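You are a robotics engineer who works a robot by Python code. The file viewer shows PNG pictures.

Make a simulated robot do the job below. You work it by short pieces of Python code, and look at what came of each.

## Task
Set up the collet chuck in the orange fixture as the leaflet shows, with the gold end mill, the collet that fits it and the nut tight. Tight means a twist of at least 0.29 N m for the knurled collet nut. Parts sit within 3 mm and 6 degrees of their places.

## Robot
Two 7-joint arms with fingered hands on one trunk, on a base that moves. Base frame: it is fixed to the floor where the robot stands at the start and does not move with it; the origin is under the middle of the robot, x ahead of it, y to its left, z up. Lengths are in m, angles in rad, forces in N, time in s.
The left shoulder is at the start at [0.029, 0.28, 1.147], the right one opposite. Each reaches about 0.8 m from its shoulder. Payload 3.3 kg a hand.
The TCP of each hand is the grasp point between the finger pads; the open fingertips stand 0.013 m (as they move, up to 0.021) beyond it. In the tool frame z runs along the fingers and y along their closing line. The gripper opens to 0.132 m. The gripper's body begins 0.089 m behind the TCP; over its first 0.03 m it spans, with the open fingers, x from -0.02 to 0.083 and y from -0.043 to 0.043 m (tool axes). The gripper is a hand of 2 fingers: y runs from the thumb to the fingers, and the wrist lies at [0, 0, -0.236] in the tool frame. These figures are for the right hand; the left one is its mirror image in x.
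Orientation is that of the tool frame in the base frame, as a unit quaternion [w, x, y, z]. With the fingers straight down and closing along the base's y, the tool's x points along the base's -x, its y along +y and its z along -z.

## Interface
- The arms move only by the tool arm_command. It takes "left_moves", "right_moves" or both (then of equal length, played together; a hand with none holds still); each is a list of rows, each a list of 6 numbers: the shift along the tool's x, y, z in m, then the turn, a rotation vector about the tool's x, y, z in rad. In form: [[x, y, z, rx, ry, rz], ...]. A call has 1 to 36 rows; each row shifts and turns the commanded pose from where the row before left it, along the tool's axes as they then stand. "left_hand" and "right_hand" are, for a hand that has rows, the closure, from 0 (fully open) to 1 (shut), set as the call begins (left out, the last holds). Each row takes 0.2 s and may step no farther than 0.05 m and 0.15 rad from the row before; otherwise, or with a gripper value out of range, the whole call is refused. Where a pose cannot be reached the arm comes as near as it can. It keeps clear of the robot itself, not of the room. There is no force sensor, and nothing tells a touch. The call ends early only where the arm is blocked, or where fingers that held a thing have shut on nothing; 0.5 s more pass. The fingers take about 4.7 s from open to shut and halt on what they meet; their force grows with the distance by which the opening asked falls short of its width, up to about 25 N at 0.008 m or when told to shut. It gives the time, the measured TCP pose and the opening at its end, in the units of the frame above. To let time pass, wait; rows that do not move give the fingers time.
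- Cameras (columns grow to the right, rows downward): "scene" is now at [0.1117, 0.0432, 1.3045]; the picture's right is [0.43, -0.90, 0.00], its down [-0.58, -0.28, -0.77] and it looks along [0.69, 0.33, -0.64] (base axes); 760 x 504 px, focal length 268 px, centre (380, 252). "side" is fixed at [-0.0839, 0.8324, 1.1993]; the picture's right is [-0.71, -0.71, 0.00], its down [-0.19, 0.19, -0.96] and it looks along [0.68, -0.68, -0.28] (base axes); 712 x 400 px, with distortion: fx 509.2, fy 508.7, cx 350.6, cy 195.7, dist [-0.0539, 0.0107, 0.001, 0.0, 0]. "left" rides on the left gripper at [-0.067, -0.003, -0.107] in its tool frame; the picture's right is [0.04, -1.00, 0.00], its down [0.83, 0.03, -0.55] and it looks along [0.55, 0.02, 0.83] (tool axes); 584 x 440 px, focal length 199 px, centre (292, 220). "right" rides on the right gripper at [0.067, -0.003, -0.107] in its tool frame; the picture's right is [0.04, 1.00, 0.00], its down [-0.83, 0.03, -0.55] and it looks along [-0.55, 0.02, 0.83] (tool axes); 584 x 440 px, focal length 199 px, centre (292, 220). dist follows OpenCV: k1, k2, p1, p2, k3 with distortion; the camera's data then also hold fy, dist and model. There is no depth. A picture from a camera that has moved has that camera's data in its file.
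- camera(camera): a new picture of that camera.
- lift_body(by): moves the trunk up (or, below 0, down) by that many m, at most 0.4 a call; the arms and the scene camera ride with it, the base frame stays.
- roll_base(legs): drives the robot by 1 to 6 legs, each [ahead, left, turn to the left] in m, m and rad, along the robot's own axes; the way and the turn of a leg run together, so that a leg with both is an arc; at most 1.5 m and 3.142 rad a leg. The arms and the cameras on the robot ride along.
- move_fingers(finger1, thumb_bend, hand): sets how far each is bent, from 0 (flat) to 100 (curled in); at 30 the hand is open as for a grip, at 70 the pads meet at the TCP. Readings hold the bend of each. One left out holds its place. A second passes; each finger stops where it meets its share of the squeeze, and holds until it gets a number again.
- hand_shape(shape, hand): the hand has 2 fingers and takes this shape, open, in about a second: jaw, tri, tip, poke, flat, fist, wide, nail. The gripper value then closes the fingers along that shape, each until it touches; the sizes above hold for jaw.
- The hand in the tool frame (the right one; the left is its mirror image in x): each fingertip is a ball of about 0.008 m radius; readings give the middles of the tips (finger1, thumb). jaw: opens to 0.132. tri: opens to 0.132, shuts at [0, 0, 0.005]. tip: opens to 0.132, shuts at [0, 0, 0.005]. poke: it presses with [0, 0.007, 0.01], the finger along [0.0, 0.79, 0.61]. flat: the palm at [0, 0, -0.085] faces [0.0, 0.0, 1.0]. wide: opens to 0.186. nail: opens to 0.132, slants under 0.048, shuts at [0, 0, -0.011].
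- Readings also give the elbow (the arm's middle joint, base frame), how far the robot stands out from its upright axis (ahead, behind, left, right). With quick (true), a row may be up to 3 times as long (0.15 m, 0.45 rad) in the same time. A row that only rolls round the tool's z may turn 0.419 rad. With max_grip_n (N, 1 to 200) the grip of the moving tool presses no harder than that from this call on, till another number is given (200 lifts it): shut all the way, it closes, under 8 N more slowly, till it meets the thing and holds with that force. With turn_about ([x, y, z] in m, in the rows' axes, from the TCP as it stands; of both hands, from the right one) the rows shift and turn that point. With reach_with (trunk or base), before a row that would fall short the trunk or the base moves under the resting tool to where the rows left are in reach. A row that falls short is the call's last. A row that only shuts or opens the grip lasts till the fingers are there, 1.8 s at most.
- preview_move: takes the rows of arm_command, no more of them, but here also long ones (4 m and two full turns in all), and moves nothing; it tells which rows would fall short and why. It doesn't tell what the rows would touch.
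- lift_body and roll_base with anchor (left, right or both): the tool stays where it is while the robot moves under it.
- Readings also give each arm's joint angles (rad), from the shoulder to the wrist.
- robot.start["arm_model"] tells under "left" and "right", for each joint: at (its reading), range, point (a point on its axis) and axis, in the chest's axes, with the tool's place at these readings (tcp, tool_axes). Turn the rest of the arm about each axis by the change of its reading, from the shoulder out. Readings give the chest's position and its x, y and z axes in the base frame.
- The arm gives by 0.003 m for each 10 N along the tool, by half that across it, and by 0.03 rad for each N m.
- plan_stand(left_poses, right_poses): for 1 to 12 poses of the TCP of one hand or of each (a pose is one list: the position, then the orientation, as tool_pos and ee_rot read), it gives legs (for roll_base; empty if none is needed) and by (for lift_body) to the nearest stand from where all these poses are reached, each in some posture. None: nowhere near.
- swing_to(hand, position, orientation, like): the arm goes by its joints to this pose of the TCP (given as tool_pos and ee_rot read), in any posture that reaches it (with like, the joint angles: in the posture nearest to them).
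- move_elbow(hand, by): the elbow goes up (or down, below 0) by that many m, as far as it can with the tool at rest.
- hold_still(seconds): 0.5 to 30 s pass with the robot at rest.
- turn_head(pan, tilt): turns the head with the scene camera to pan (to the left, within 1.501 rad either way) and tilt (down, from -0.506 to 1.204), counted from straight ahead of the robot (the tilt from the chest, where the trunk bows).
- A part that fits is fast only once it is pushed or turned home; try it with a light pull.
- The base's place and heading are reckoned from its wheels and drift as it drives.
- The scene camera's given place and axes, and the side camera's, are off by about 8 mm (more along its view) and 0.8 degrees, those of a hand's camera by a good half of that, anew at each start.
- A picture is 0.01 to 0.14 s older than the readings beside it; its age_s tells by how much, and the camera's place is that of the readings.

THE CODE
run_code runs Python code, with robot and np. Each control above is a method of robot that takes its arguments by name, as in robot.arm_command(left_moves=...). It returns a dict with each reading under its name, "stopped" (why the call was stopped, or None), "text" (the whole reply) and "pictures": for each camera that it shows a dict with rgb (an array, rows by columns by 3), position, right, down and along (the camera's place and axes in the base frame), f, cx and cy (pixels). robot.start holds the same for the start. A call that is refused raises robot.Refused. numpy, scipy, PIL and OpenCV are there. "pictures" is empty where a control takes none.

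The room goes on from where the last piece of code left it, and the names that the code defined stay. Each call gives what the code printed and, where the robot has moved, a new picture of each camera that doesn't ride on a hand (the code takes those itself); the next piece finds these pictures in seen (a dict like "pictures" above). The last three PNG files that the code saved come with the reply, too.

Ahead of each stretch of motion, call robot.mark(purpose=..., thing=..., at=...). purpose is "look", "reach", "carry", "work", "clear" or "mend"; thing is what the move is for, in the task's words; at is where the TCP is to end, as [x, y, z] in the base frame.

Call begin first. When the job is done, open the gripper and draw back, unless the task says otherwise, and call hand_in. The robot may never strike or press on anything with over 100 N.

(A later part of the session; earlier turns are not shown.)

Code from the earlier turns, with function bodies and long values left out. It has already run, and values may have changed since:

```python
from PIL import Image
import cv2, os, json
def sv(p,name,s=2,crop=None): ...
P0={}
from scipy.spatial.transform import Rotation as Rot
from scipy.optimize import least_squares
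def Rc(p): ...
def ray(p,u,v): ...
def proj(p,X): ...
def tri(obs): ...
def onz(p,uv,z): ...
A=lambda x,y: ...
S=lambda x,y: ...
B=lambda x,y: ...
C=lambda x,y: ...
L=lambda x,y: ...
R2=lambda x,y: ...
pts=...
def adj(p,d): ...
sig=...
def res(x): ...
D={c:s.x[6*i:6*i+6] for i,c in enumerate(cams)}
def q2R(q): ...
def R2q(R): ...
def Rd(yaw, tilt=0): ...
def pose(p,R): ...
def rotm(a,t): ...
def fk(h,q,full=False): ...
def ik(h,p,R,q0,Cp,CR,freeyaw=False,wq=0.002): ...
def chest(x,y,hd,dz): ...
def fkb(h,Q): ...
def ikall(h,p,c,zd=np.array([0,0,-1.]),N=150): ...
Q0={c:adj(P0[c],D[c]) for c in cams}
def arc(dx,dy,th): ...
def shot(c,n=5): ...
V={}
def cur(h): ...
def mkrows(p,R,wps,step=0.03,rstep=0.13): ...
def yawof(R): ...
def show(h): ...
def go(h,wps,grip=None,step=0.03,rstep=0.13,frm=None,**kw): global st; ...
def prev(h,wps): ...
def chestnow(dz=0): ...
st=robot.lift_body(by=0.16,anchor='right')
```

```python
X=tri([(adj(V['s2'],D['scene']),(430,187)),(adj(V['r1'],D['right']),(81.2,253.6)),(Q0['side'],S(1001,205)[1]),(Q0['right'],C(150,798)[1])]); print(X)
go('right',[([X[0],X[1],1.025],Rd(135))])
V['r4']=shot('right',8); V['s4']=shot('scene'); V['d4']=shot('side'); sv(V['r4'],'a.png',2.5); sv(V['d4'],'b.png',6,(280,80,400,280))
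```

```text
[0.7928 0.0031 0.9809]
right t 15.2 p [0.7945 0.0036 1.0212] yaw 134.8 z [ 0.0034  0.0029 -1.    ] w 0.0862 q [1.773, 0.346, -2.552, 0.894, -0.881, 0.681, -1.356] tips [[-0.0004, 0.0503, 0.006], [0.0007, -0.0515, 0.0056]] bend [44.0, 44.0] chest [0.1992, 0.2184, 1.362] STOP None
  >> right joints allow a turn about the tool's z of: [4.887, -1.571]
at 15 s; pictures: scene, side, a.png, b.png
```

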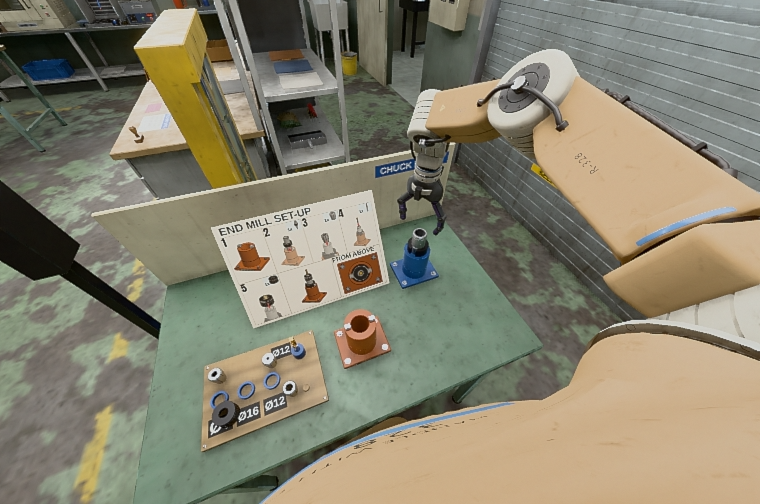

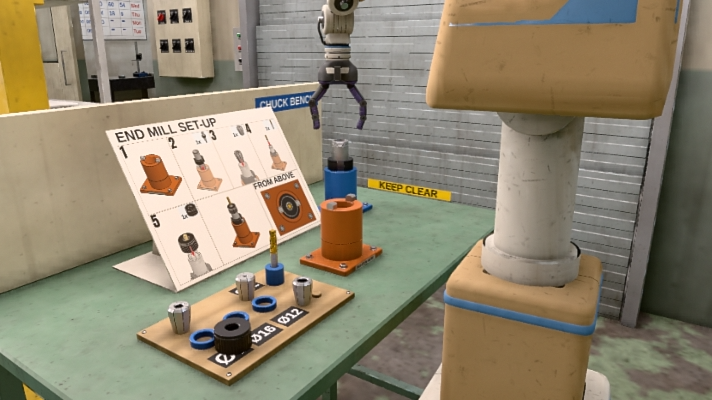

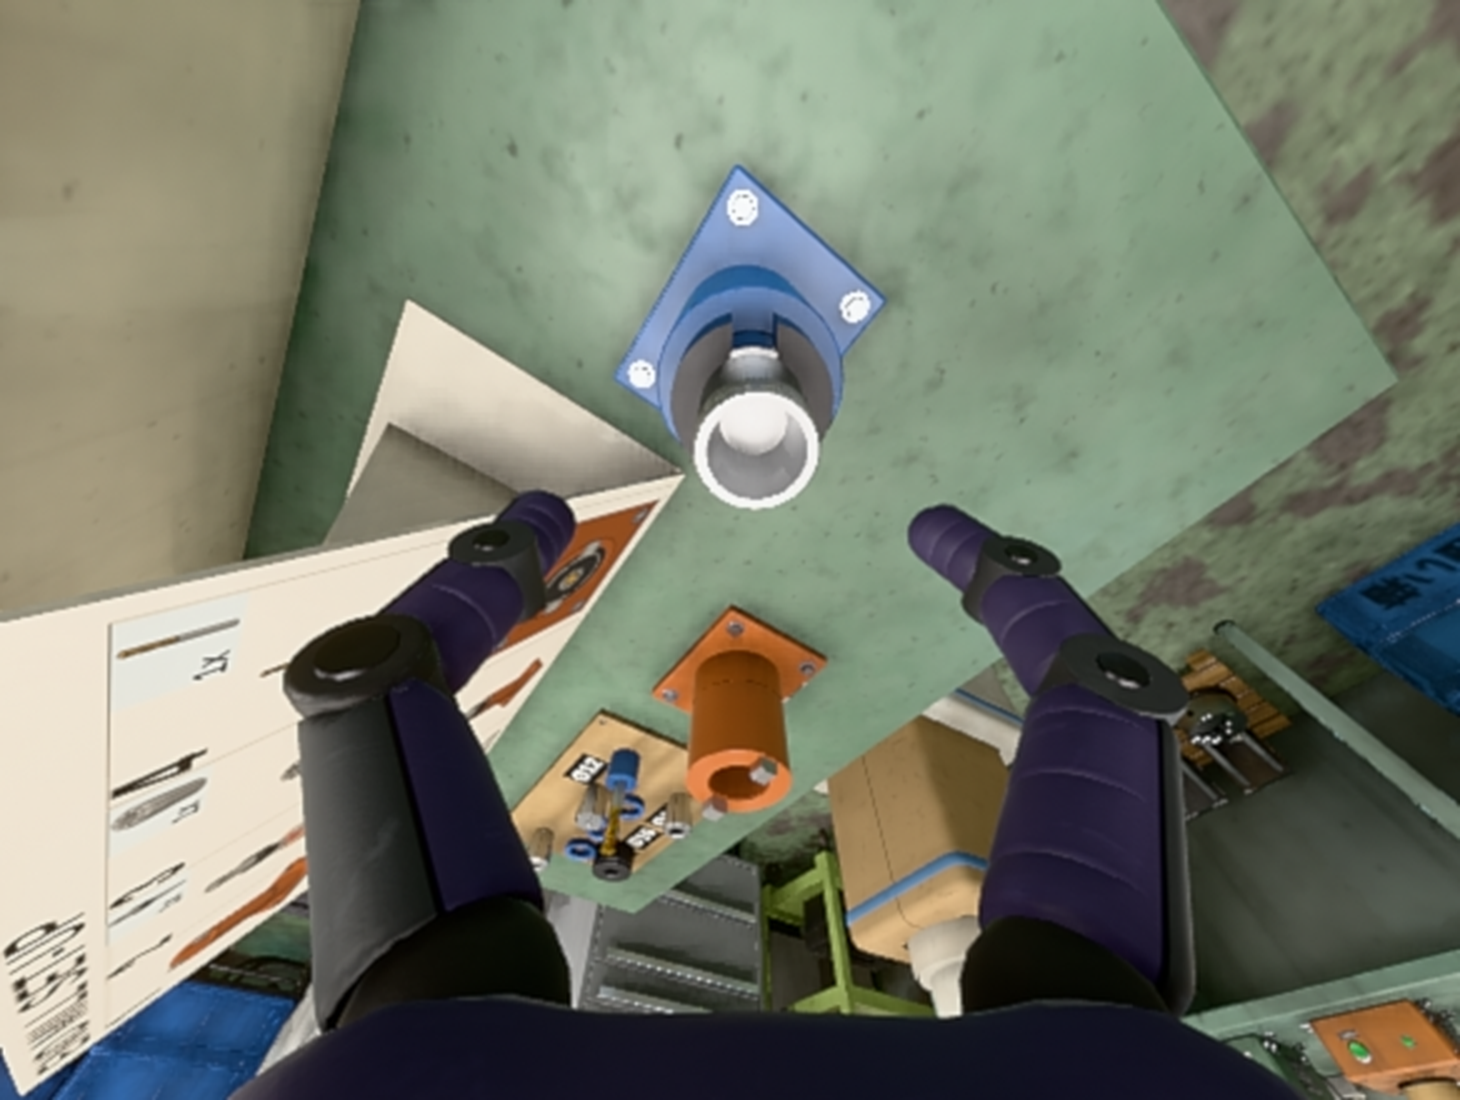

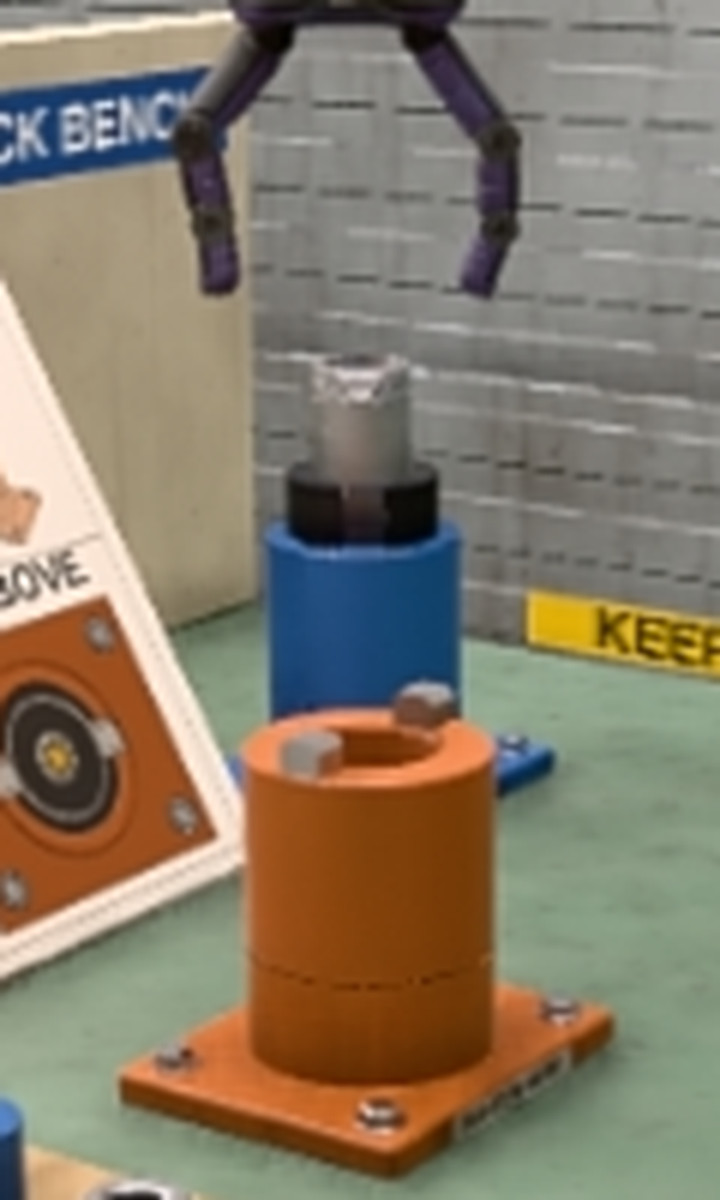

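```python
from scipy.ndimage import map_coordinates, gaussian_filter
def circ(c,r,R=np.eye(3),a0=0,a1=360,n=72):
    t=np.radians(np.linspace(a0,a1,n)); return np.array(c)+(np.c_[r*np.cos(t),r*np.sin(t),0*t])@R.T
def over(p,curves,name,crop=None,s=6,pts2=(),gamma=1):
    if crop is None: crop=(0,0,p['rgb'].shape[1],p['rgb'].shape[0])
    rgb=(255*(p['rgb']/255.)**gamma).astype(np.uint8)
    im=Image.fromarray(rgb).crop(crop); im=np.array(im.resize((int(im.width*s),int(im.height*s)),Image.BICUBIC))
    cols=[(255,0,0),(0,255,0),(255,255,0),(0,255,255),(255,0,255)]
    for i,c in enumerate(curves):
        for uv in (proj(p,c)-crop[:2])*s: cv2.circle(im,(int(uv[0]),int(uv[1])),1,cols[i%5],-1)
    for P in pts2:
        for uv in (np.array(P)-crop[:2])*s: cv2.circle(im,(int(uv[0]),int(uv[1])),2,(0,120,255),-1)
    if name: Image.fromarray(im).save(name)
    return im
def edges(p,curve,w=2.5,thr=6,gamma=1):
    uv=proj(p,curve); t=np.gradient(uv,axis=0); n=np.c_[t[:,1],-t[:,0]]; n/=np.linalg.norm(n,axis=1)[:,None]
    im=gaussian_filter(255*(p['rgb']/255.)**gamma,(0.6,0.6,0)); ss=np.arange(-w,w+.01,.1); out=[]
    P=uv[:,None]+ss[None,:,None]*n[:,None]
    v=np.stack([map_coordinates(im[...,k],[P[...,1]-.5,P[...,0]-.5],order=3) for k in range(3)],-1)
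    g=np.linalg.norm(np.gradient(v,0.1,axis=1),axis=2)
    for i in range(len(uv)):
        j=g[i].argmax()
        if 0<j<len(ss)-1 and g[i,j]>thr: out.append(P[i,j])
    return np.array(out)
def onzs(p,UV,z):
    UV=np.atleast_2d(UV)
    if 'dist' in p: return np.array([onz(p,uv,z) for uv in UV])
    d=np.c_[(UV[:,0]-p['cx'])/p['f'],(UV[:,1]-p['cy'])/p['f'],np.ones(len(UV))]@Rc(p).T
    return p['position']+d*((z-p['position'][2])/d[:,2])[:,None]
def fitc(p,c,r,w=2.5,a0=0,a1=360,its=3,fixr=False,**kw):
    c=np.array(c,float)
    for it in range(its):
        E=edges(p,circ(c,r,a0=a0,a1=a1),w if it==0 else min(w,1.5),**kw); X=onzs(p,E,c[2])
        s=least_squares(lambda x:np.linalg.norm(X[:,:2]-x[:2],axis=1)-(r if fixr else x[2]),[c[0],c[1],r],loss='cauchy',f_scale=3e-4,x_scale=1e-3); c[:2]=s.x[:2]; r=r if fixr else s.x[2]
    px=np.linalg.norm(c-p['position'])/p['f']; k=np.abs(s.fun)<0.6*px
    return c,r,E[k],s.fun[k].std()
def ball(p,c,r):
    d=c-p['position']; d/=np.linalg.norm(d); a=np.cross(d,[1,0,0]); a/=np.linalg.norm(a); return circ(c,r,np.c_[a,np.cross(d,a),d],n=40)
def tips(p,h):
    s=p['st']; return np.array(s[h+'_tool_pos'])+np.array(s[h+'_fingertips'])@q2R(s[h+'_ee_rot']).T
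E={}
p=V['r4']; c,r,E['r4','ho'],sd=fitc(p,onz(p,(302.4,179),.981),.0195); print(c,r,sd,len(E['r4','ho']))
c2,r2,E['r4','hi'],sd=fitc(p,c,.0165,w=1.5); print(c2,r2,sd)
over(p,[circ(c,r),circ(c2,r2)]+[ball(p,t,.008) for t in tips(p,'right')],'a.png',(180,90,420,250))
ims=[]
for k,uv in [('r1',(203.6,177)),('r2',(294,159.5)),('r3',(294,159.5)),('r4',(295.5,312))]:
    p=V[k]; c,r,E[k,'oi'],sd=fitc(p,onz(p,uv,.912),.0225); c2,r2,E[k,'oo'],sd2=fitc(p,c,.0378); print(k,c,r,sd,c2,r2,sd2)
    u,v=int(uv[0]),int(uv[1]); ims.append(over(p,[circ(c,r),circ(c2,r2)],None,(u-50,v-50,u+50,v+50),7))
Image.fromarray(np.vstack([np.hstack(ims[:2]),np.hstack(ims[2:])])).save('b.png')
```

```text
[ 0.7924 -0.0056  0.981 ] 0.019775918581242613 0.00012112198651664768 72
[ 0.7923 -0.0058  0.981 ] 0.01607973088853522 0.00013367396613711124
r1 [0.5838 0.1993 0.912 ] 0.02309282123293226 0.00028823039729755157 [0.5837 0.1998 0.912 ] 0.04031616368676003 0.0004195707078416091
r2 [0.5803 0.1978 0.912 ] 0.02397860826161766 0.000161388566979887 [0.5806 0.1979 0.912 ] 0.0399338637759568 0.0002551711234327619
r3 [0.5801 0.1985 0.912 ] 0.0238911164356589 0.000130433963304688 [0.5801 0.1986 0.912 ] 0.03968958364068024 0.00030353681575975703
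r4 [0.5766 0.1958 0.912 ] 0.023055996410661375 0.00039533699452529625 [0.5775 0.1958 0.912 ] 0.040372723872470186 0.0005940556710951514
at 15 s; pictures: a.png, b.png
```

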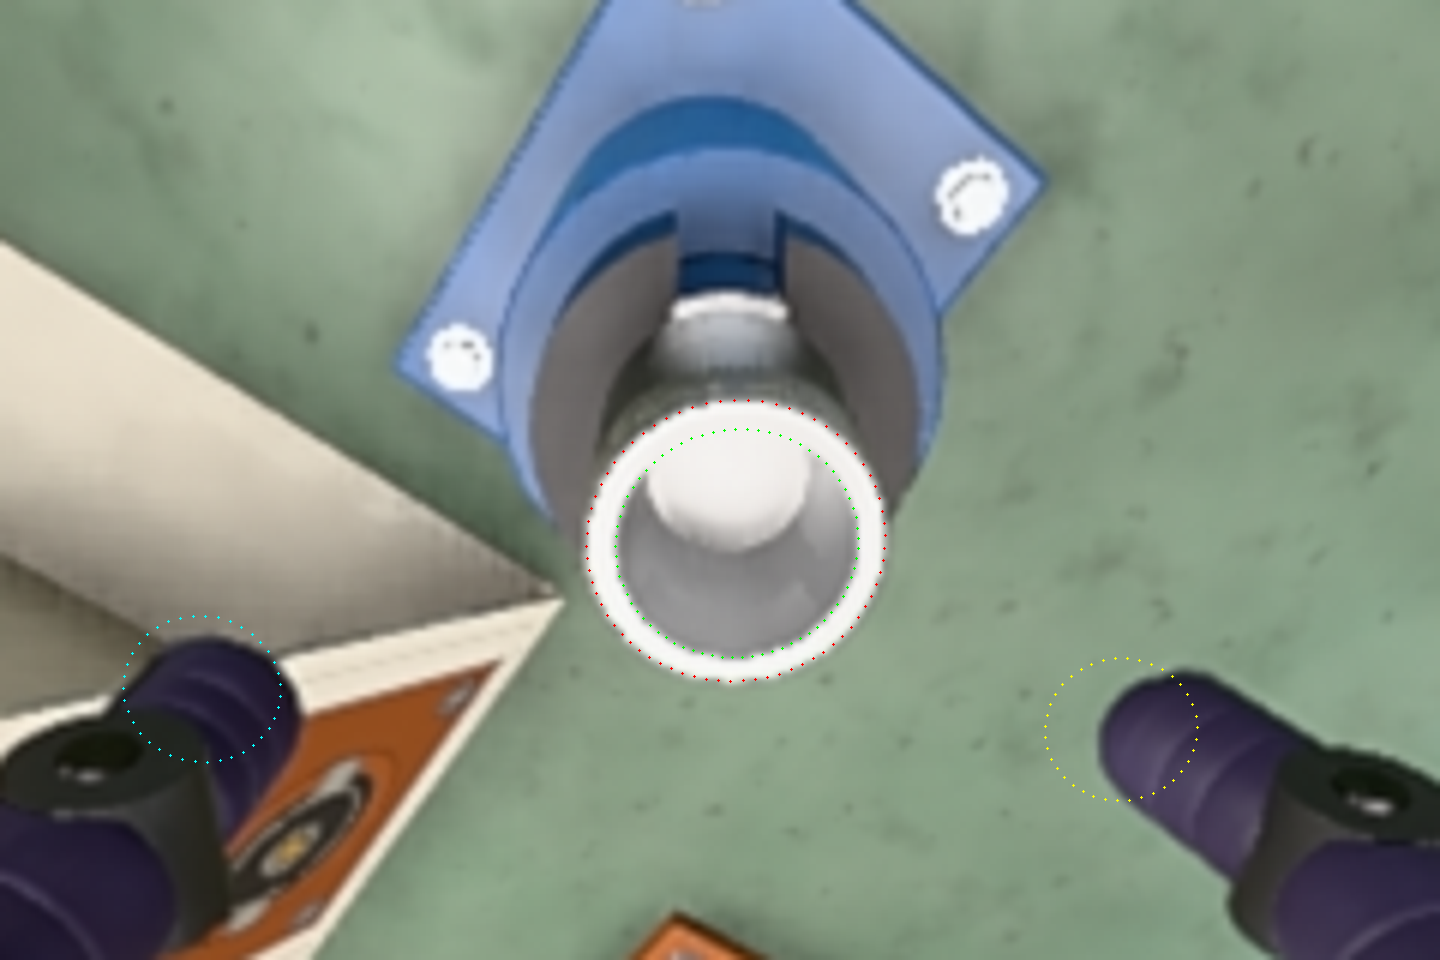

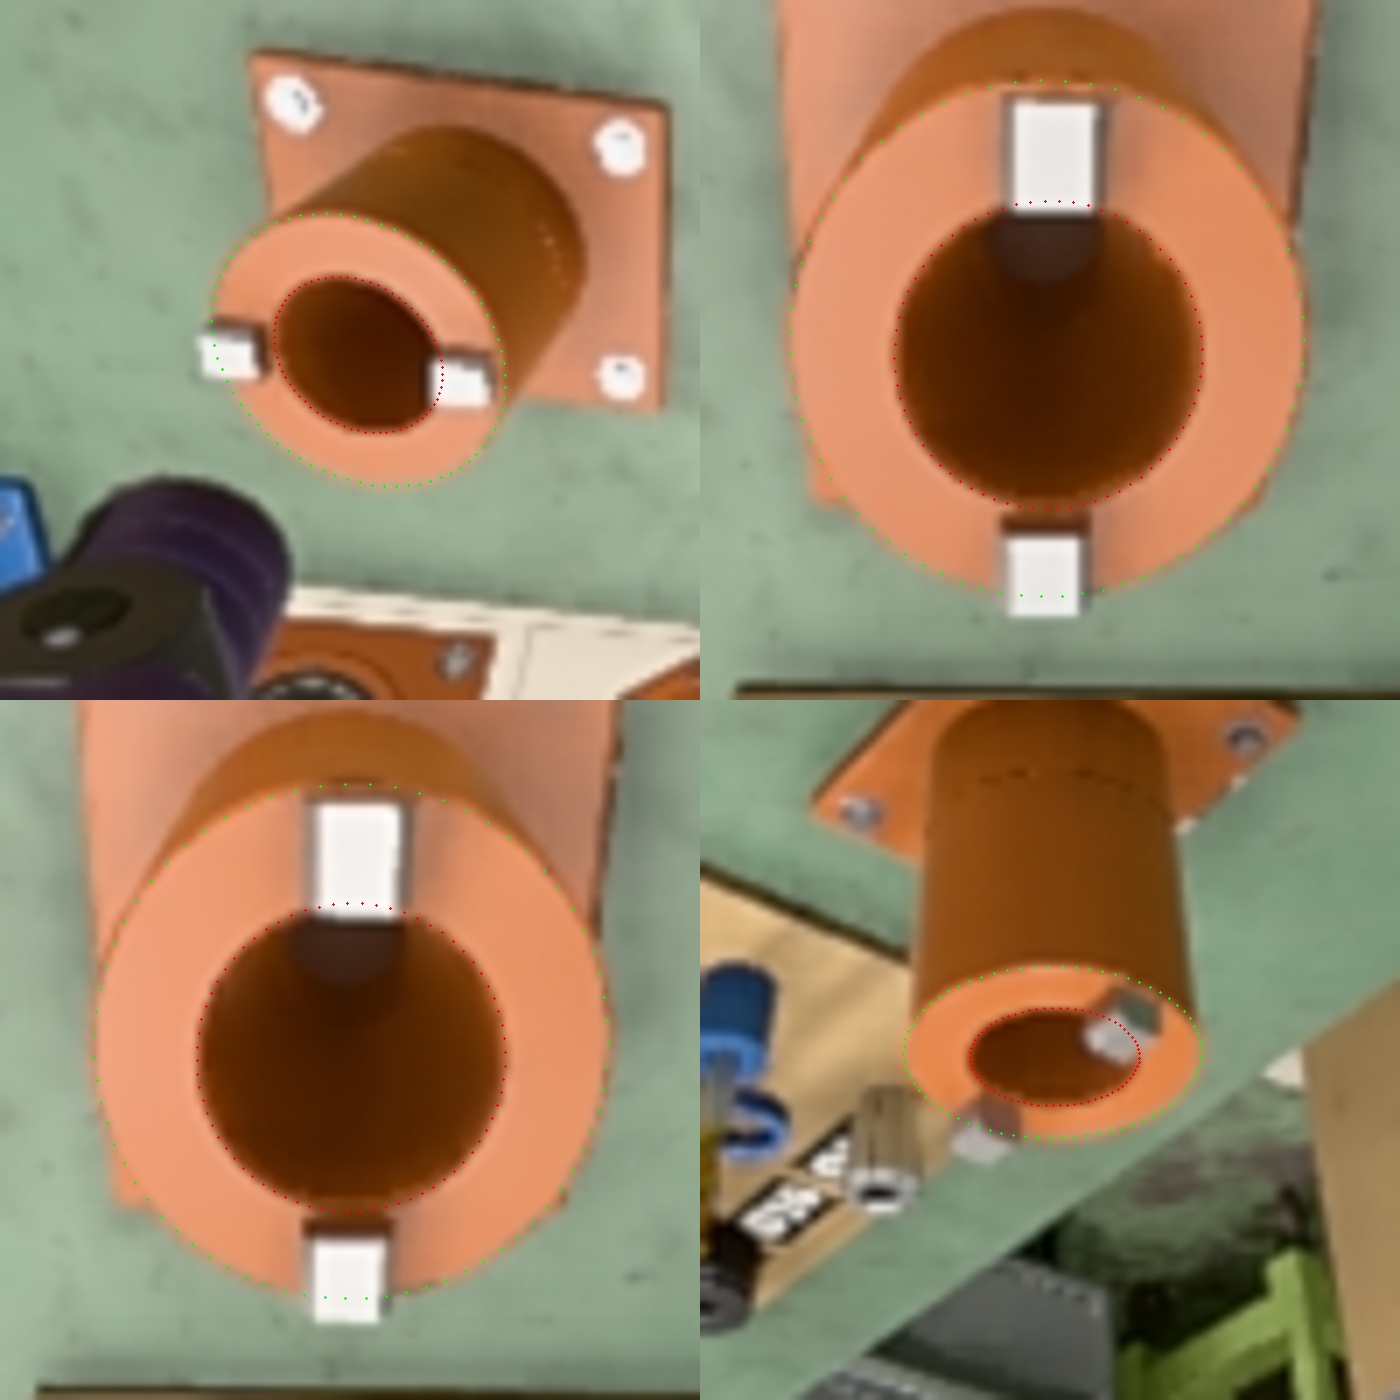

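```python
OB={'r1':dict(oFR=(487,353),oFL=(604,370),oBL=(604,451),keyR=(463,442),keyL=(546,453),tFR=(693,307),tFL=(987,351),tBR=(680,489),tBL=(920,517),colL=(766,377),colS=(791,474),colM=(914,496),nut=(928,399),pin=(730,358),hold=(203,634),bFR=(276,493),bFL=(380,501),tabFL=(1171,262),lfBL=(803,559),lfTL=(803,862)),
'r2':dict(oBR=(659,247),oFR=(809,250),keyR=(736,329),keyL=(733,478),tBR=(631,530),tFR=(866,534),colL=(808,637),colM=(690,765),nut=(788,744),pin=(811,576),tabFL=(879,810),lfBL=(566,666),lfTL=(100,1077)),
'r4':dict(hold=(756,451),bBR=(742,207),bFR=(854,306),oBR=(735,629),oFR=(808,669),oBL=(671,695),lfBR=(684,473),keyR=(762,775),keyL=(713,813),nut=(611,872),colL=(677,829),tBR=(604,718),tabFL=(635,912),lfTL=(20,1096))}
OB={k:{n:np.array(v)/2.5 for n,v in o.items()} for k,o in OB.items()}
OB['s2']={n:np.array(v)/5+[270,130] for n,v in dict(hold=(800,286),bBL=(642,509),bFL=(703,604),bFR=(869,555),lfBR=(614,609),lfTR=(511,27),keyR=(512,761),keyL=(361,806),oBL=(317,881),oFL=(364,1035),oFR=(589,957),tBR=(141,878),mill=(12,885)).items()}
OB['s1']={n:np.array(v)/7+[305,295] for n,v in dict(tBL=(412,98),tFL=(107,487),tFR=(904,986),tBR=(1105,430),colM=(425,150),colS=(744,333),colL=(742,644),nut=(312,402),pin=(830,766),mill=(993,335)).items()}
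V['d0']=dict(P0['side'],cam='side')
OB['d0']={n:np.array(uv) for n,o in pts.items() for c,uv in o if c=='side'}
OB['d0'].update({n:np.array(S(*v)[1]) for n,v in dict(tBL=(215,966),lfTL=(62,165),lfBL=(350,808),lfTR=(724,68)).items()})
def tipedge(p,h,d,i,a0,a1):
    q=adj(p,d); c=tips(p,h)[i]; uv=proj(q,c)[0]; b=ball(q,c,.008); u=proj(q,b)-uv; an=np.degrees(np.arctan2(u[:,1],u[:,0]))
    return b,an
TIP=[] # (view,hand,index,[points on the ball's outline])
TIP.append(('r4','right',0,np.array([(1100,740),(1106,712),(1125,690),(1150,677),(1108,770),(1128,793)])/6+[180,90]))
TIP.append(('r4','right',1,np.array([(299,712),(293,685),(277,660),(250,645),(295,738)])/6+[180,90]))
def BA(views,circles={},tipw=1.0,jit=(.0004,.0015),verbose=True,groups={}):
    cams=sorted({V[k]['cam'] for k in views}); cnt={}
    for k in views:
        for n in OB.get(k,{}): cnt[n]=cnt.get(n,0)+1
    names=[n for n in cnt if cnt[n]>1]; cn=list(circles); gs=sorted(set(groups.values()))
    def un(x):
        i=0;Dc={};Dv={};X={};Cc={};G={}
        for c in cams: Dc[c]=x[i:i+6];i+=6
        for k in views: Dv[k]=x[i:i+6];i+=6
        for n in names: X[n]=x[i:i+3];i+=3
        for n in cn: Cc[n]=x[i:i+4];i+=4
        for g in gs: G[g]=x[i:i+3];i+=3
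        Q={}
        for k in views:
            q=adj(V[k],Dc[V[k]['cam']]+Dv[k])
            if k in groups:
                g=G[groups[k]]; Rz=Rot.from_rotvec([0,0,g[2]]).as_matrix(); o=np.array([.58,.2,0]); q['position']=Rz@(q['position']-o)+o+[g[0],g[1],0]
                for a in ['right','down','along']: q[a]=Rz@q[a]
            Q[k]=q
        return Dc,Dv,X,Cc,G,Q
    def res(x,lab=None):
        Dc,Dv,X,Cc,G,Q=un(x); r=[Dc[c]/sig[c] for c in cams]+[Dv[k]/np.repeat(jit,3) for k in views]+[G[g]/[.01,.01,.02] for g in gs]
        for k in views:
            ns=[n for n in OB.get(k,{}) if n in X]
            if ns:
                e=proj(Q[k],np.array([X[n] for n in ns]))-np.array([OB[k][n] for n in ns]); r.append(e.ravel()/.35)
                if lab is not None: lab+=[(k,n,ee.round(1)) for n,ee in zip(ns,e) if np.abs(ee).max()>.8]
            for n in cn:
                if (k,n) in E:
                    c=Cc[n]; P=onzs(Q[k],E[k,n],c[2]); px=((c[:3]-Q[k]['position'])@Q[k]['along'])/Q[k]['f']; r.append((np.linalg.norm(P[:,:2]-c[:2],axis=1)-c[3])/px/.6)
        for k,h,i,UV in TIP:
            if k in Q:
                c=tips(V[k],h)[i]; r.append(np.array([(np.linalg.norm(np.cross(c-Q[k]['position'],ray(Q[k],*uv)[1]))-.008)/.001*tipw for uv in UV]))
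        return np.concatenate(r)
    x0=np.concatenate([np.zeros(6*len(cams)+6*len(views))]+[tri([(V[k],OB[k][n]) for k in views if n in OB.get(k,{})]) for n in names]+[np.array(circles[n],float) for n in cn]+[np.zeros(3*len(gs))])
    s=least_squares(res,x0,loss='soft_l1',x_scale=.002,max_nfev=40); Dc,Dv,X,Cc,G,Q=un(s.x); lab=[];res(s.x,lab)
    sd=np.sqrt(np.diag(np.linalg.inv(s.jac.T@s.jac)))
    if verbose:
        print('cost',s.cost,lab)
        for i,c in enumerate(cams): print(c,Dc[c],sd[6*i:6*i+6])
        print(Cc,G)
    return Dc,X,Cc,Q
vs=['r1','r2','r3','r4','s1','s2','d0']
Dc,X,Cc,Q=BA(vs,dict(oo=[.58,.198,.912,.04]),tipw=0.01); print(X['hold'])
Dc,X,Cc,Q=BA(vs,dict(oo=[.58,.198,.912,.04]))
for n in X: print(n,X[n])
```

```text
cost 72.88949749695195 [('r1', 'keyR', array([0.6, 0.9])), ('r2', 'oFR', array([0.2, 1.3])), ('r4', 'keyR', array([ 1.1, -0.1])), ('r4', 'tBR', array([-0.8,  0.2]))]
right [-0.002   0.0001  0.0001  0.0021 -0.0019  0.0035] [0.0009 0.0018 0.0027 0.002  0.0022 0.0023]
scene [ 0.0059 -0.0038 -0.0216 -0.0053  0.0079  0.007 ] [0.0025 0.0031 0.0026 0.004  0.0041 0.0027]
side [-0.0003  0.0051 -0.0064 -0.0017 -0.0021  0.0066] [0.0025 0.0039 0.0028 0.0032 0.003  0.0031]
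{'oo': array([0.5827, 0.1979, 0.9126, 0.0398])} {}
[ 0.7956 -0.0049  0.9825]
cost 76.24855590329803 [('r1', 'keyR', array([0.7, 0.9])), ('r2', 'oFR', array([0.2, 1.4])), ('r4', 'keyR', array([ 1.1, -0.1])), ('r4', 'tBR', array([-0.8,  0.2]))]
right [-0.0029 -0.0023  0.0052  0.0019 -0.0007  0.0032] [0.0005 0.0006 0.0011 0.0019 0.0021 0.002 ]
scene [ 0.0059 -0.0018 -0.0168 -0.0075  0.007   0.0066] [0.0024 0.0024 0.0016 0.0039 0.0038 0.0026]
side [-0.0007  0.009  -0.0037 -0.0027 -0.0027  0.006 ] [0.0024 0.0032 0.0025 0.0032 0.0027 0.0031]
{'oo': array([0.5832, 0.1987, 0.9077, 0.0397])} {}
oFR [0.5534 0.1393 0.8098]
oFL [0.5332 0.2419 0.8099]
oBL [0.6118 0.2571 0.8092]
keyR [0.589  0.1679 0.9171]
keyL [0.5769 0.2289 0.9172]
tFR [0.4575 0.3038 0.8051]
tFL [0.4061 0.5642 0.8041]
tBR [0.6303 0.3393 0.8022]
tBL [0.5779 0.5977 0.8049]
colL [0.4842 0.3789 0.8431]
colS [0.5601 0.4341 0.8443]
colM [0.544  0.5567 0.8434]
nut [0.4581 0.5238 0.8323]
pin [0.487  0.3475 0.8086]
hold [ 0.7957 -0.0034  0.9771]
bFR [ 0.7679 -0.062   0.809 ]
bFL [0.7462 0.0402 0.8074]
tabFL [0.2958 0.6774 0.7917]
lfBL [0.6727 0.4991 0.7991]
lfTL [0.8186 0.5297 1.0619]
oBR [0.6335 0.1538 0.8115]
lfBR [0.7595 0.0873 0.8004]
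mill [0.5753 0.3651 0.9001]
lfTR [0.9037 0.1178 1.0617]
at 15 s; pictures: none, as the robot has not moved
```

```python
D.update(Dc); W1=dict(X); Q1=Q
q=adj(V['r4'],D['right']); c,r,_,sd=fitc(q,X['hold'],.0195); print(c,r)
sl=onzs(q,np.array([(675,226),(787,232)])/6+[180,90],.935); m=sl.mean(0)-c; print(sl,np.linalg.norm(sl[0]-sl[1]),np.degrees(np.arctan2(m[1],m[0]))+180,np.linalg.norm(m[:2]))
cf,rf,_,sd=fitc(q,[c[0],c[1],.935],.0315,a0=200,a1=430); print(cf,rf,sd)
k=X['keyL']-X['keyR']; print('key dir',np.degrees(np.arctan2(k[1],k[0])))
H=c.copy()
robot.mark(purpose='reach',thing='collet chuck',at=[H[0],H[1],.961])
go('right',[([H[0],H[1],1.0],Rd(135)),([H[0],H[1],.961],Rd(135))],grip=0.52,step=0.015)
V['r5']=shot('right',8); V['d5']=shot('side'); q=adj(V['r5'],D['right']); c,r,E['r5','ho'],sd=fitc(q,H,.0195,w=5); print(c,r,sd); p,R=cur('right'); print('in tool',R.T@(c-p))
over(q,[circ(c,r)]+[ball(q,t,.008) for t in tips(q,'right')],'a.png',(180,110,420,310),5); sv(V['d5'],'b.png',6,(280,80,400,230))
```

```text
[ 0.7944 -0.0034  0.9771] 0.01953577702267541
[[ 0.8239 -0.0199  0.935 ]
 [ 0.8122 -0.0313  0.935 ]] 0.016376457579782826 136.83095306757266 0.0324126407373998
[ 0.7957 -0.0045  0.935 ] 0.0312294509274429 0.00015152301542786155
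key dir 101.1640147250007
right t 17.4 p [ 0.7924 -0.0019  0.9684] yaw 135.3 z [-0.0018  0.0008 -1.    ] w 0.0637 q [1.562, 0.328, -2.384, 0.667, -0.976, 0.604, -1.538] tips [[0.0001, 0.0398, 0.0045], [-0.0001, -0.0403, 0.005]] bend [51.0, 51.0] chest [0.1989, 0.217, 1.3628] STOP None
  >> right joints allow a turn about the tool's z of: [4.712, -1.571]
[ 0.795  -0.0039  0.9771] 0.017671277583498395 0.0001558150554050228
in tool [ 0.0032 -0.0004 -0.0087]
at 17 s; pictures: scene, side, a.png, b.png
```

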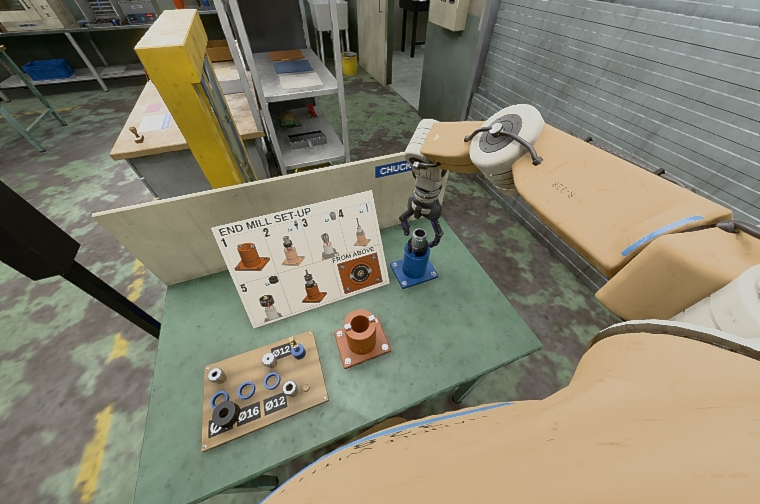

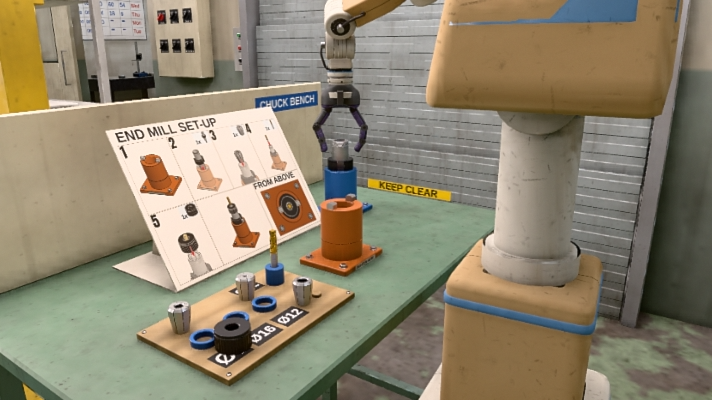

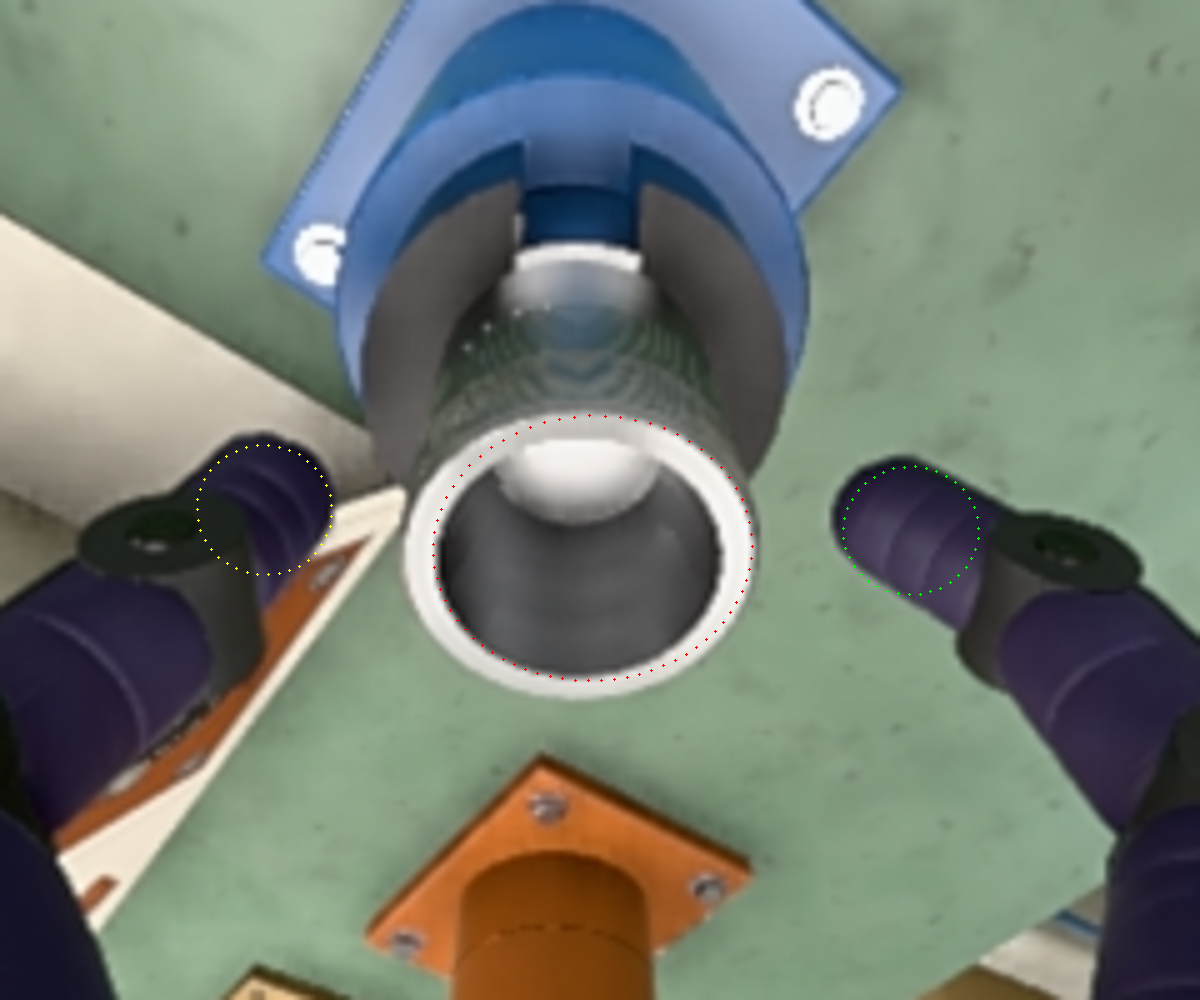

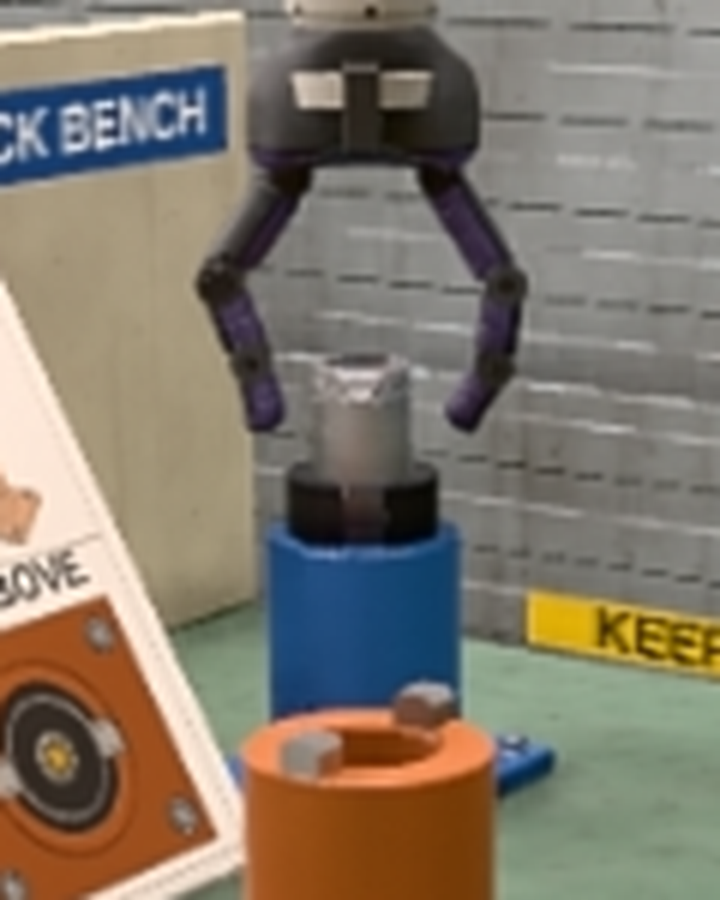

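```python
q=adj(V['r5'],D['right']); c,r,E['r5','ho'],sd=fitc(q,onz(q,(180+581/5,110+560/5),H[2]),.0195,w=3); print(c,r,sd)
c2,r2,E['r5','hi'],sd=fitc(q,c,.016,w=2); print(c2,r2,sd)
OB['r5']={n:np.array(v)/5+[180,110] for n,v in dict(bFR=(829,103),oBR=(547,806),oFR=(708,887),oBL=(405,942),lfBR=(406,488)).items()}
TIP.append(('r5','right',0,np.array([(833,520),(838,493),(857,470),(885,458),(842,549),(862,570)])/5+[180,110]))
TIP.append(('r5','right',1,np.array([(333,505),(329,478),(314,454),(290,439),(329,530)])/5+[180,110]))
Dc,X,Cc,Q=BA(vs+['r5'],dict(oo=[.58,.198,.912,.04],ho=[*H,.0195],hi=[*H,.016]))
p,R=cur('right'); print('in tool',R.T@(Cc['ho'][:3]-p))
print(robot.preview_move(right_moves=[[0,0,0,0,0,0]]), tips(V['r5'],'right'))
```

```text
[ 0.7951 -0.0019  0.9771] 0.01935795487873969 8.590606493756428e-05
[ 0.7951 -0.002   0.9771] 0.01600767586432712 9.184794529161606e-05
cost 112.33825003709593 [('r1', 'keyR', array([0.7, 0.9])), ('r2', 'oFR', array([0.1, 1.2])), ('r4', 'lfBR', array([-0.2,  1.2])), ('r4', 'keyR', array([ 1.1, -0.1])), ('r4', 'tBR', array([-0.8,  0.2])), ('r5', 'bFR', array([-0.9,  0. ])), ('r5', 'lfBR', array([ 3.9, -1.5]))]
right [-0.0028 -0.0015  0.0039  0.0011 -0.0007  0.0022] [0.0005 0.0005 0.001  0.0018 0.0018 0.0018]
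scene [ 0.0063 -0.002  -0.0179 -0.0061  0.0062  0.0063] [0.0025 0.0024 0.0015 0.0039 0.0039 0.0026]
side [ 0.      0.0079 -0.0036 -0.0023 -0.0036  0.0067] [0.0023 0.0031 0.0024 0.0032 0.0027 0.0031]
{'oo': array([0.5832, 0.1988, 0.9092, 0.0397]), 'ho': array([ 0.7952, -0.0026,  0.9795,  0.0193]), 'hi': array([ 0.7955, -0.0029,  0.9802,  0.0158])} {}
in tool [ 0.0024 -0.0015 -0.0111]
{'stopped': None, 'text': 'every row is in reach\nright fingertips at the last pose, as now bent (base frame): [[0.764, -0.032, 0.96], [0.821, 0.026, 0.96]]', 'every row is in reach': '', 'right fingertips at the last pose, as now bent (base frame)': [[0.764, -0.032, 0.96], [0.821, 0.026, 0.96]], 'pictures': {}} [[ 0.7645 -0.0303  0.9639]
 [ 0.8206  0.0268  0.9634]]
at 17 s; pictures: scene, side
```

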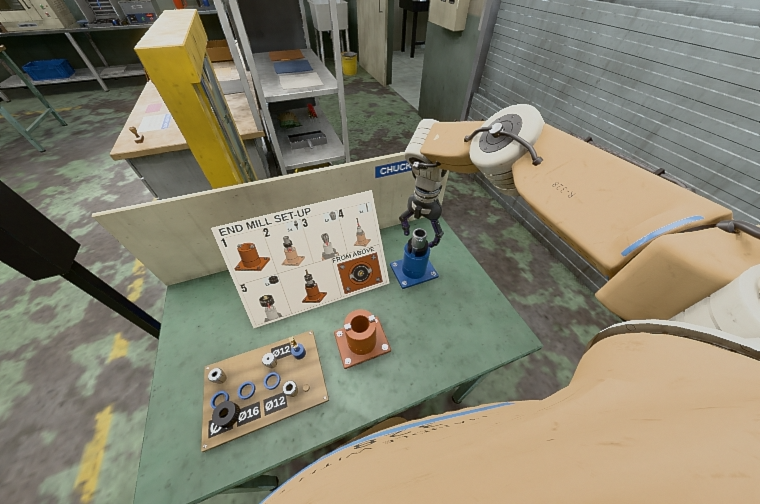

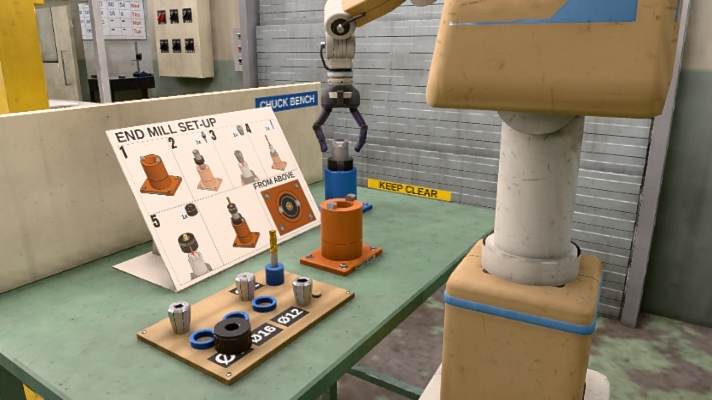

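```python
del OB['r5']['lfBR']; D.update(Dc); H=Cc['ho'][:3].copy(); O=Cc['oo'][:3].copy()
def nudge(h,d,dyaw=0,grip=None,n=1,wait=0,**kw):
    global st
    p,R=cur(h); rows=mkrows(p,R,[(p+np.array(d),Rot.from_euler('z',dyaw,degrees=True).as_matrix()@R)],step=max(1e-4,np.linalg.norm(d)/n))+[[0]*6]*wait
    a={h+'_moves':rows}
    if grip is not None: a[h+'_hand']=grip
    st=robot.arm_command(**a,**kw); show(h)
def intool(q,h,X): s=q['st']; return q2R(s[h+'_ee_rot']).T@(X-np.array(s[h+'_tool_pos']))
nudge('right',[.0027,-.0005,-.005],1.0,grip=0.62,wait=1)
V['r6']=shot('right',8); q=adj(V['r6'],D['right']); c,r,_,sd=fitc(q,H,.0193,w=2.5); e=intool(q,'right',c); print(c,r,sd,e)
if abs(e[0])<.0012 and abs(r-.0193)<.0005:
    nudge('right',[0,0,0],grip=1.0)
    V['r7']=shot('right',8); q=adj(V['r7'],D['right']); c,r,_,sd=fitc(q,H,.0193,w=2.5); e=intool(q,'right',c); print(c,r,sd,e)
over(q,[circ(c,r)]+[ball(q,t,.008) for t in tips(q,'right')],'a.png',(180,110,420,310),5); sv(shot('side'),'b.png',6,(280,80,400,230))
```

```text
right t 18.3 p [ 0.794  -0.0028  0.962 ] yaw 136.1 z [-0.0056  0.0022 -1.    ] w 0.0443 q [1.529, 0.29, -2.44, 0.583, -0.944, 0.672, -1.548] tips [[0.0006, 0.0272, 0.0037], [0.0003, -0.0306, 0.0041]] bend [59.0, 56.0] chest [0.1988, 0.2169, 1.3628] STOP None
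  >> right joints allow a turn about the tool's z of: [4.712, -1.571]
[ 0.7958 -0.0041  0.9795] 0.01917641227081576 8.730810660911013e-05 [ 0.0021 -0.0003 -0.0175]
at 18 s; pictures: scene, side, a.png, b.png
```

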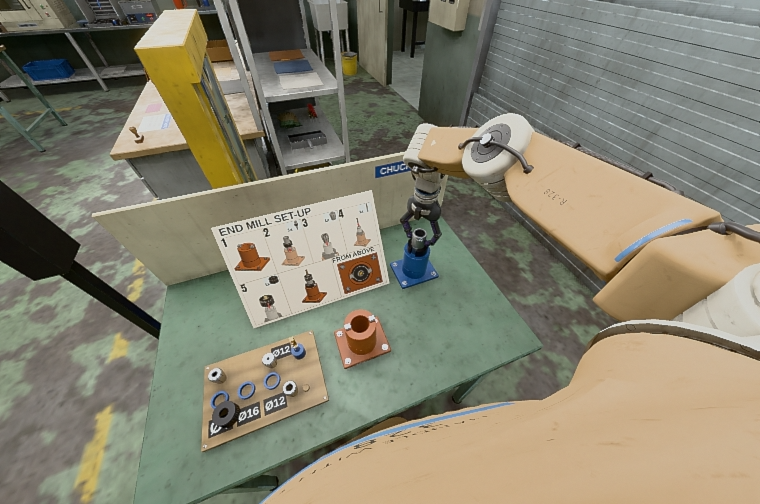

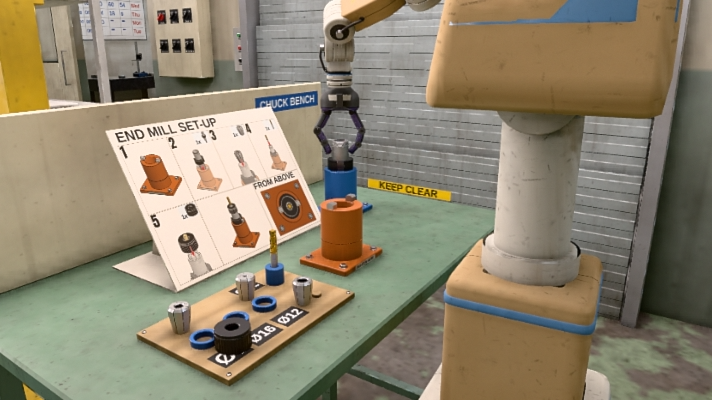

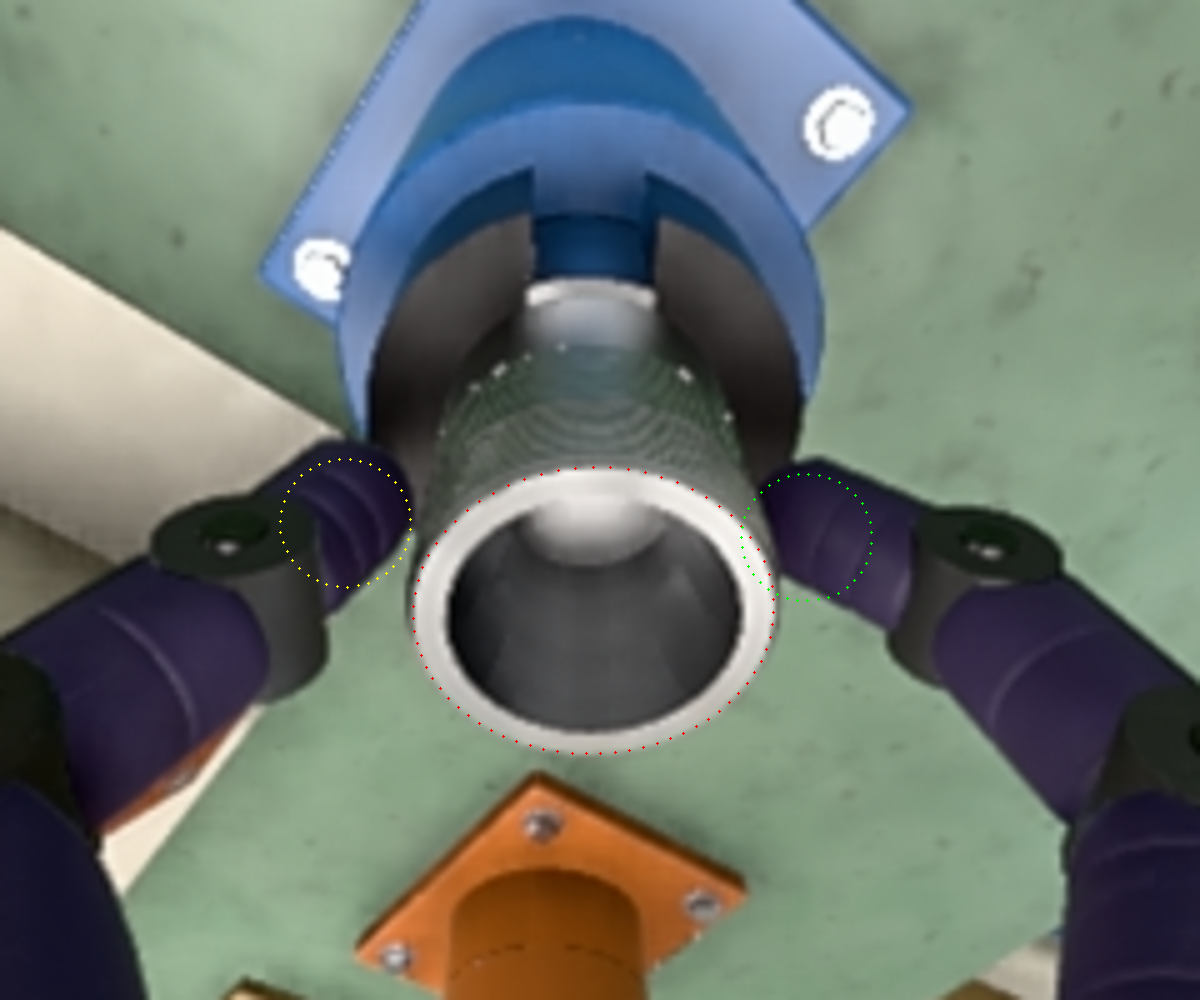

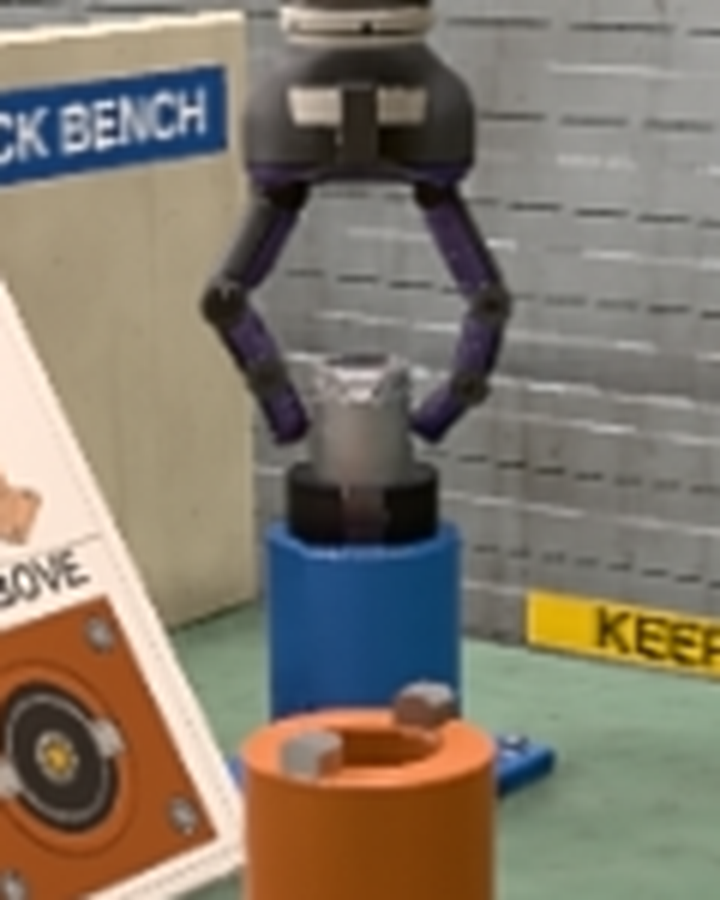

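```python
nudge('right',[.0009,-.0008,0]); nudge('right',[0,0,0],grip=1.0)
V['r7']=shot('right',8); q=adj(V['r7'],D['right']); c,r,_,sd=fitc(q,H,.0193,w=2.5); e=intool(q,'right',c); print(c,r,sd,e)
robot.mark(purpose='carry',thing='collet chuck',at=[O[0],O[1],.962])
nudge('right',[0,0,.04],n=5)
V['r8']=shot('right',8); q=adj(V['r8'],D['right']); p,R=cur('right'); c,r,_,sd=fitc(q,p+R@e,.0193,w=2.5); print(c,r,sd,intool(q,'right',c))
over(q,[circ(c,r)]+[ball(q,t,.008) for t in tips(q,'right')],'a.png',(180,110,420,310),5); sv(shot('side'),'b.png',6,(280,80,400,230))
```

```text
right t 18.8 p [ 0.7972 -0.0045  0.9612] yaw 136.1 z [-0.0037  0.0015 -1.    ] w 0.0502 q [1.527, 0.29, -2.443, 0.578, -0.941, 0.677, -1.548] tips [[-0.0008, 0.033, 0.0052], [0.0011, -0.0341, 0.005]] bend [55.0, 55.0] chest [0.1989, 0.2171, 1.3628] STOP None
  >> right joints allow a turn about the tool's z of: [4.712, -1.571]
right t 20.5 p [ 0.7962 -0.0033  0.9607] yaw 136.1 z [-0.0037  0.0015 -1.    ] w 0.0351 q [1.525, 0.288, -2.443, 0.578, -0.941, 0.677, -1.546] tips [[-0.0005, 0.025, 0.0045], [0.0007, -0.0257, 0.0044]] bend [60.0, 59.0] chest [0.199, 0.2172, 1.3628] STOP None
  >> right joints allow a turn about the tool's z of: [4.712, -1.571]
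[ 0.7952 -0.0031  0.9795] 0.01927469168405923 8.886625856864829e-05 [-0.0009  0.0006 -0.0188]
right t 22.0 p [ 0.7991 -0.0037  1.0009] yaw 136.1 z [-0.0037  0.0015 -1.    ] w 0.0155 q [1.637, 0.328, -2.414, 0.682, -1.023, 0.653, -1.569] tips [[0.0001, 0.0049, 0.0008], [-0.0005, -0.0067, -0.0013]] bend [73.0, 66.0] chest [0.1984, 0.2182, 1.3641] STOP stopped in row 5 (right hand): the held thing left the tool; the commanded pose is now the measured one
  >> right joints allow a turn about the tool's z of: [4.887, -1.571]
  >> stopped in row 5 (right hand): the held thing left the tool; the commanded pose is now the measured one
[ 0.7991 -0.0027  1.0197] 0.019618642485890285 0.00019271411714092397 [-0.0007 -0.0007 -0.0188]
at 22 s; pictures: scene, side, a.png, b.png
```

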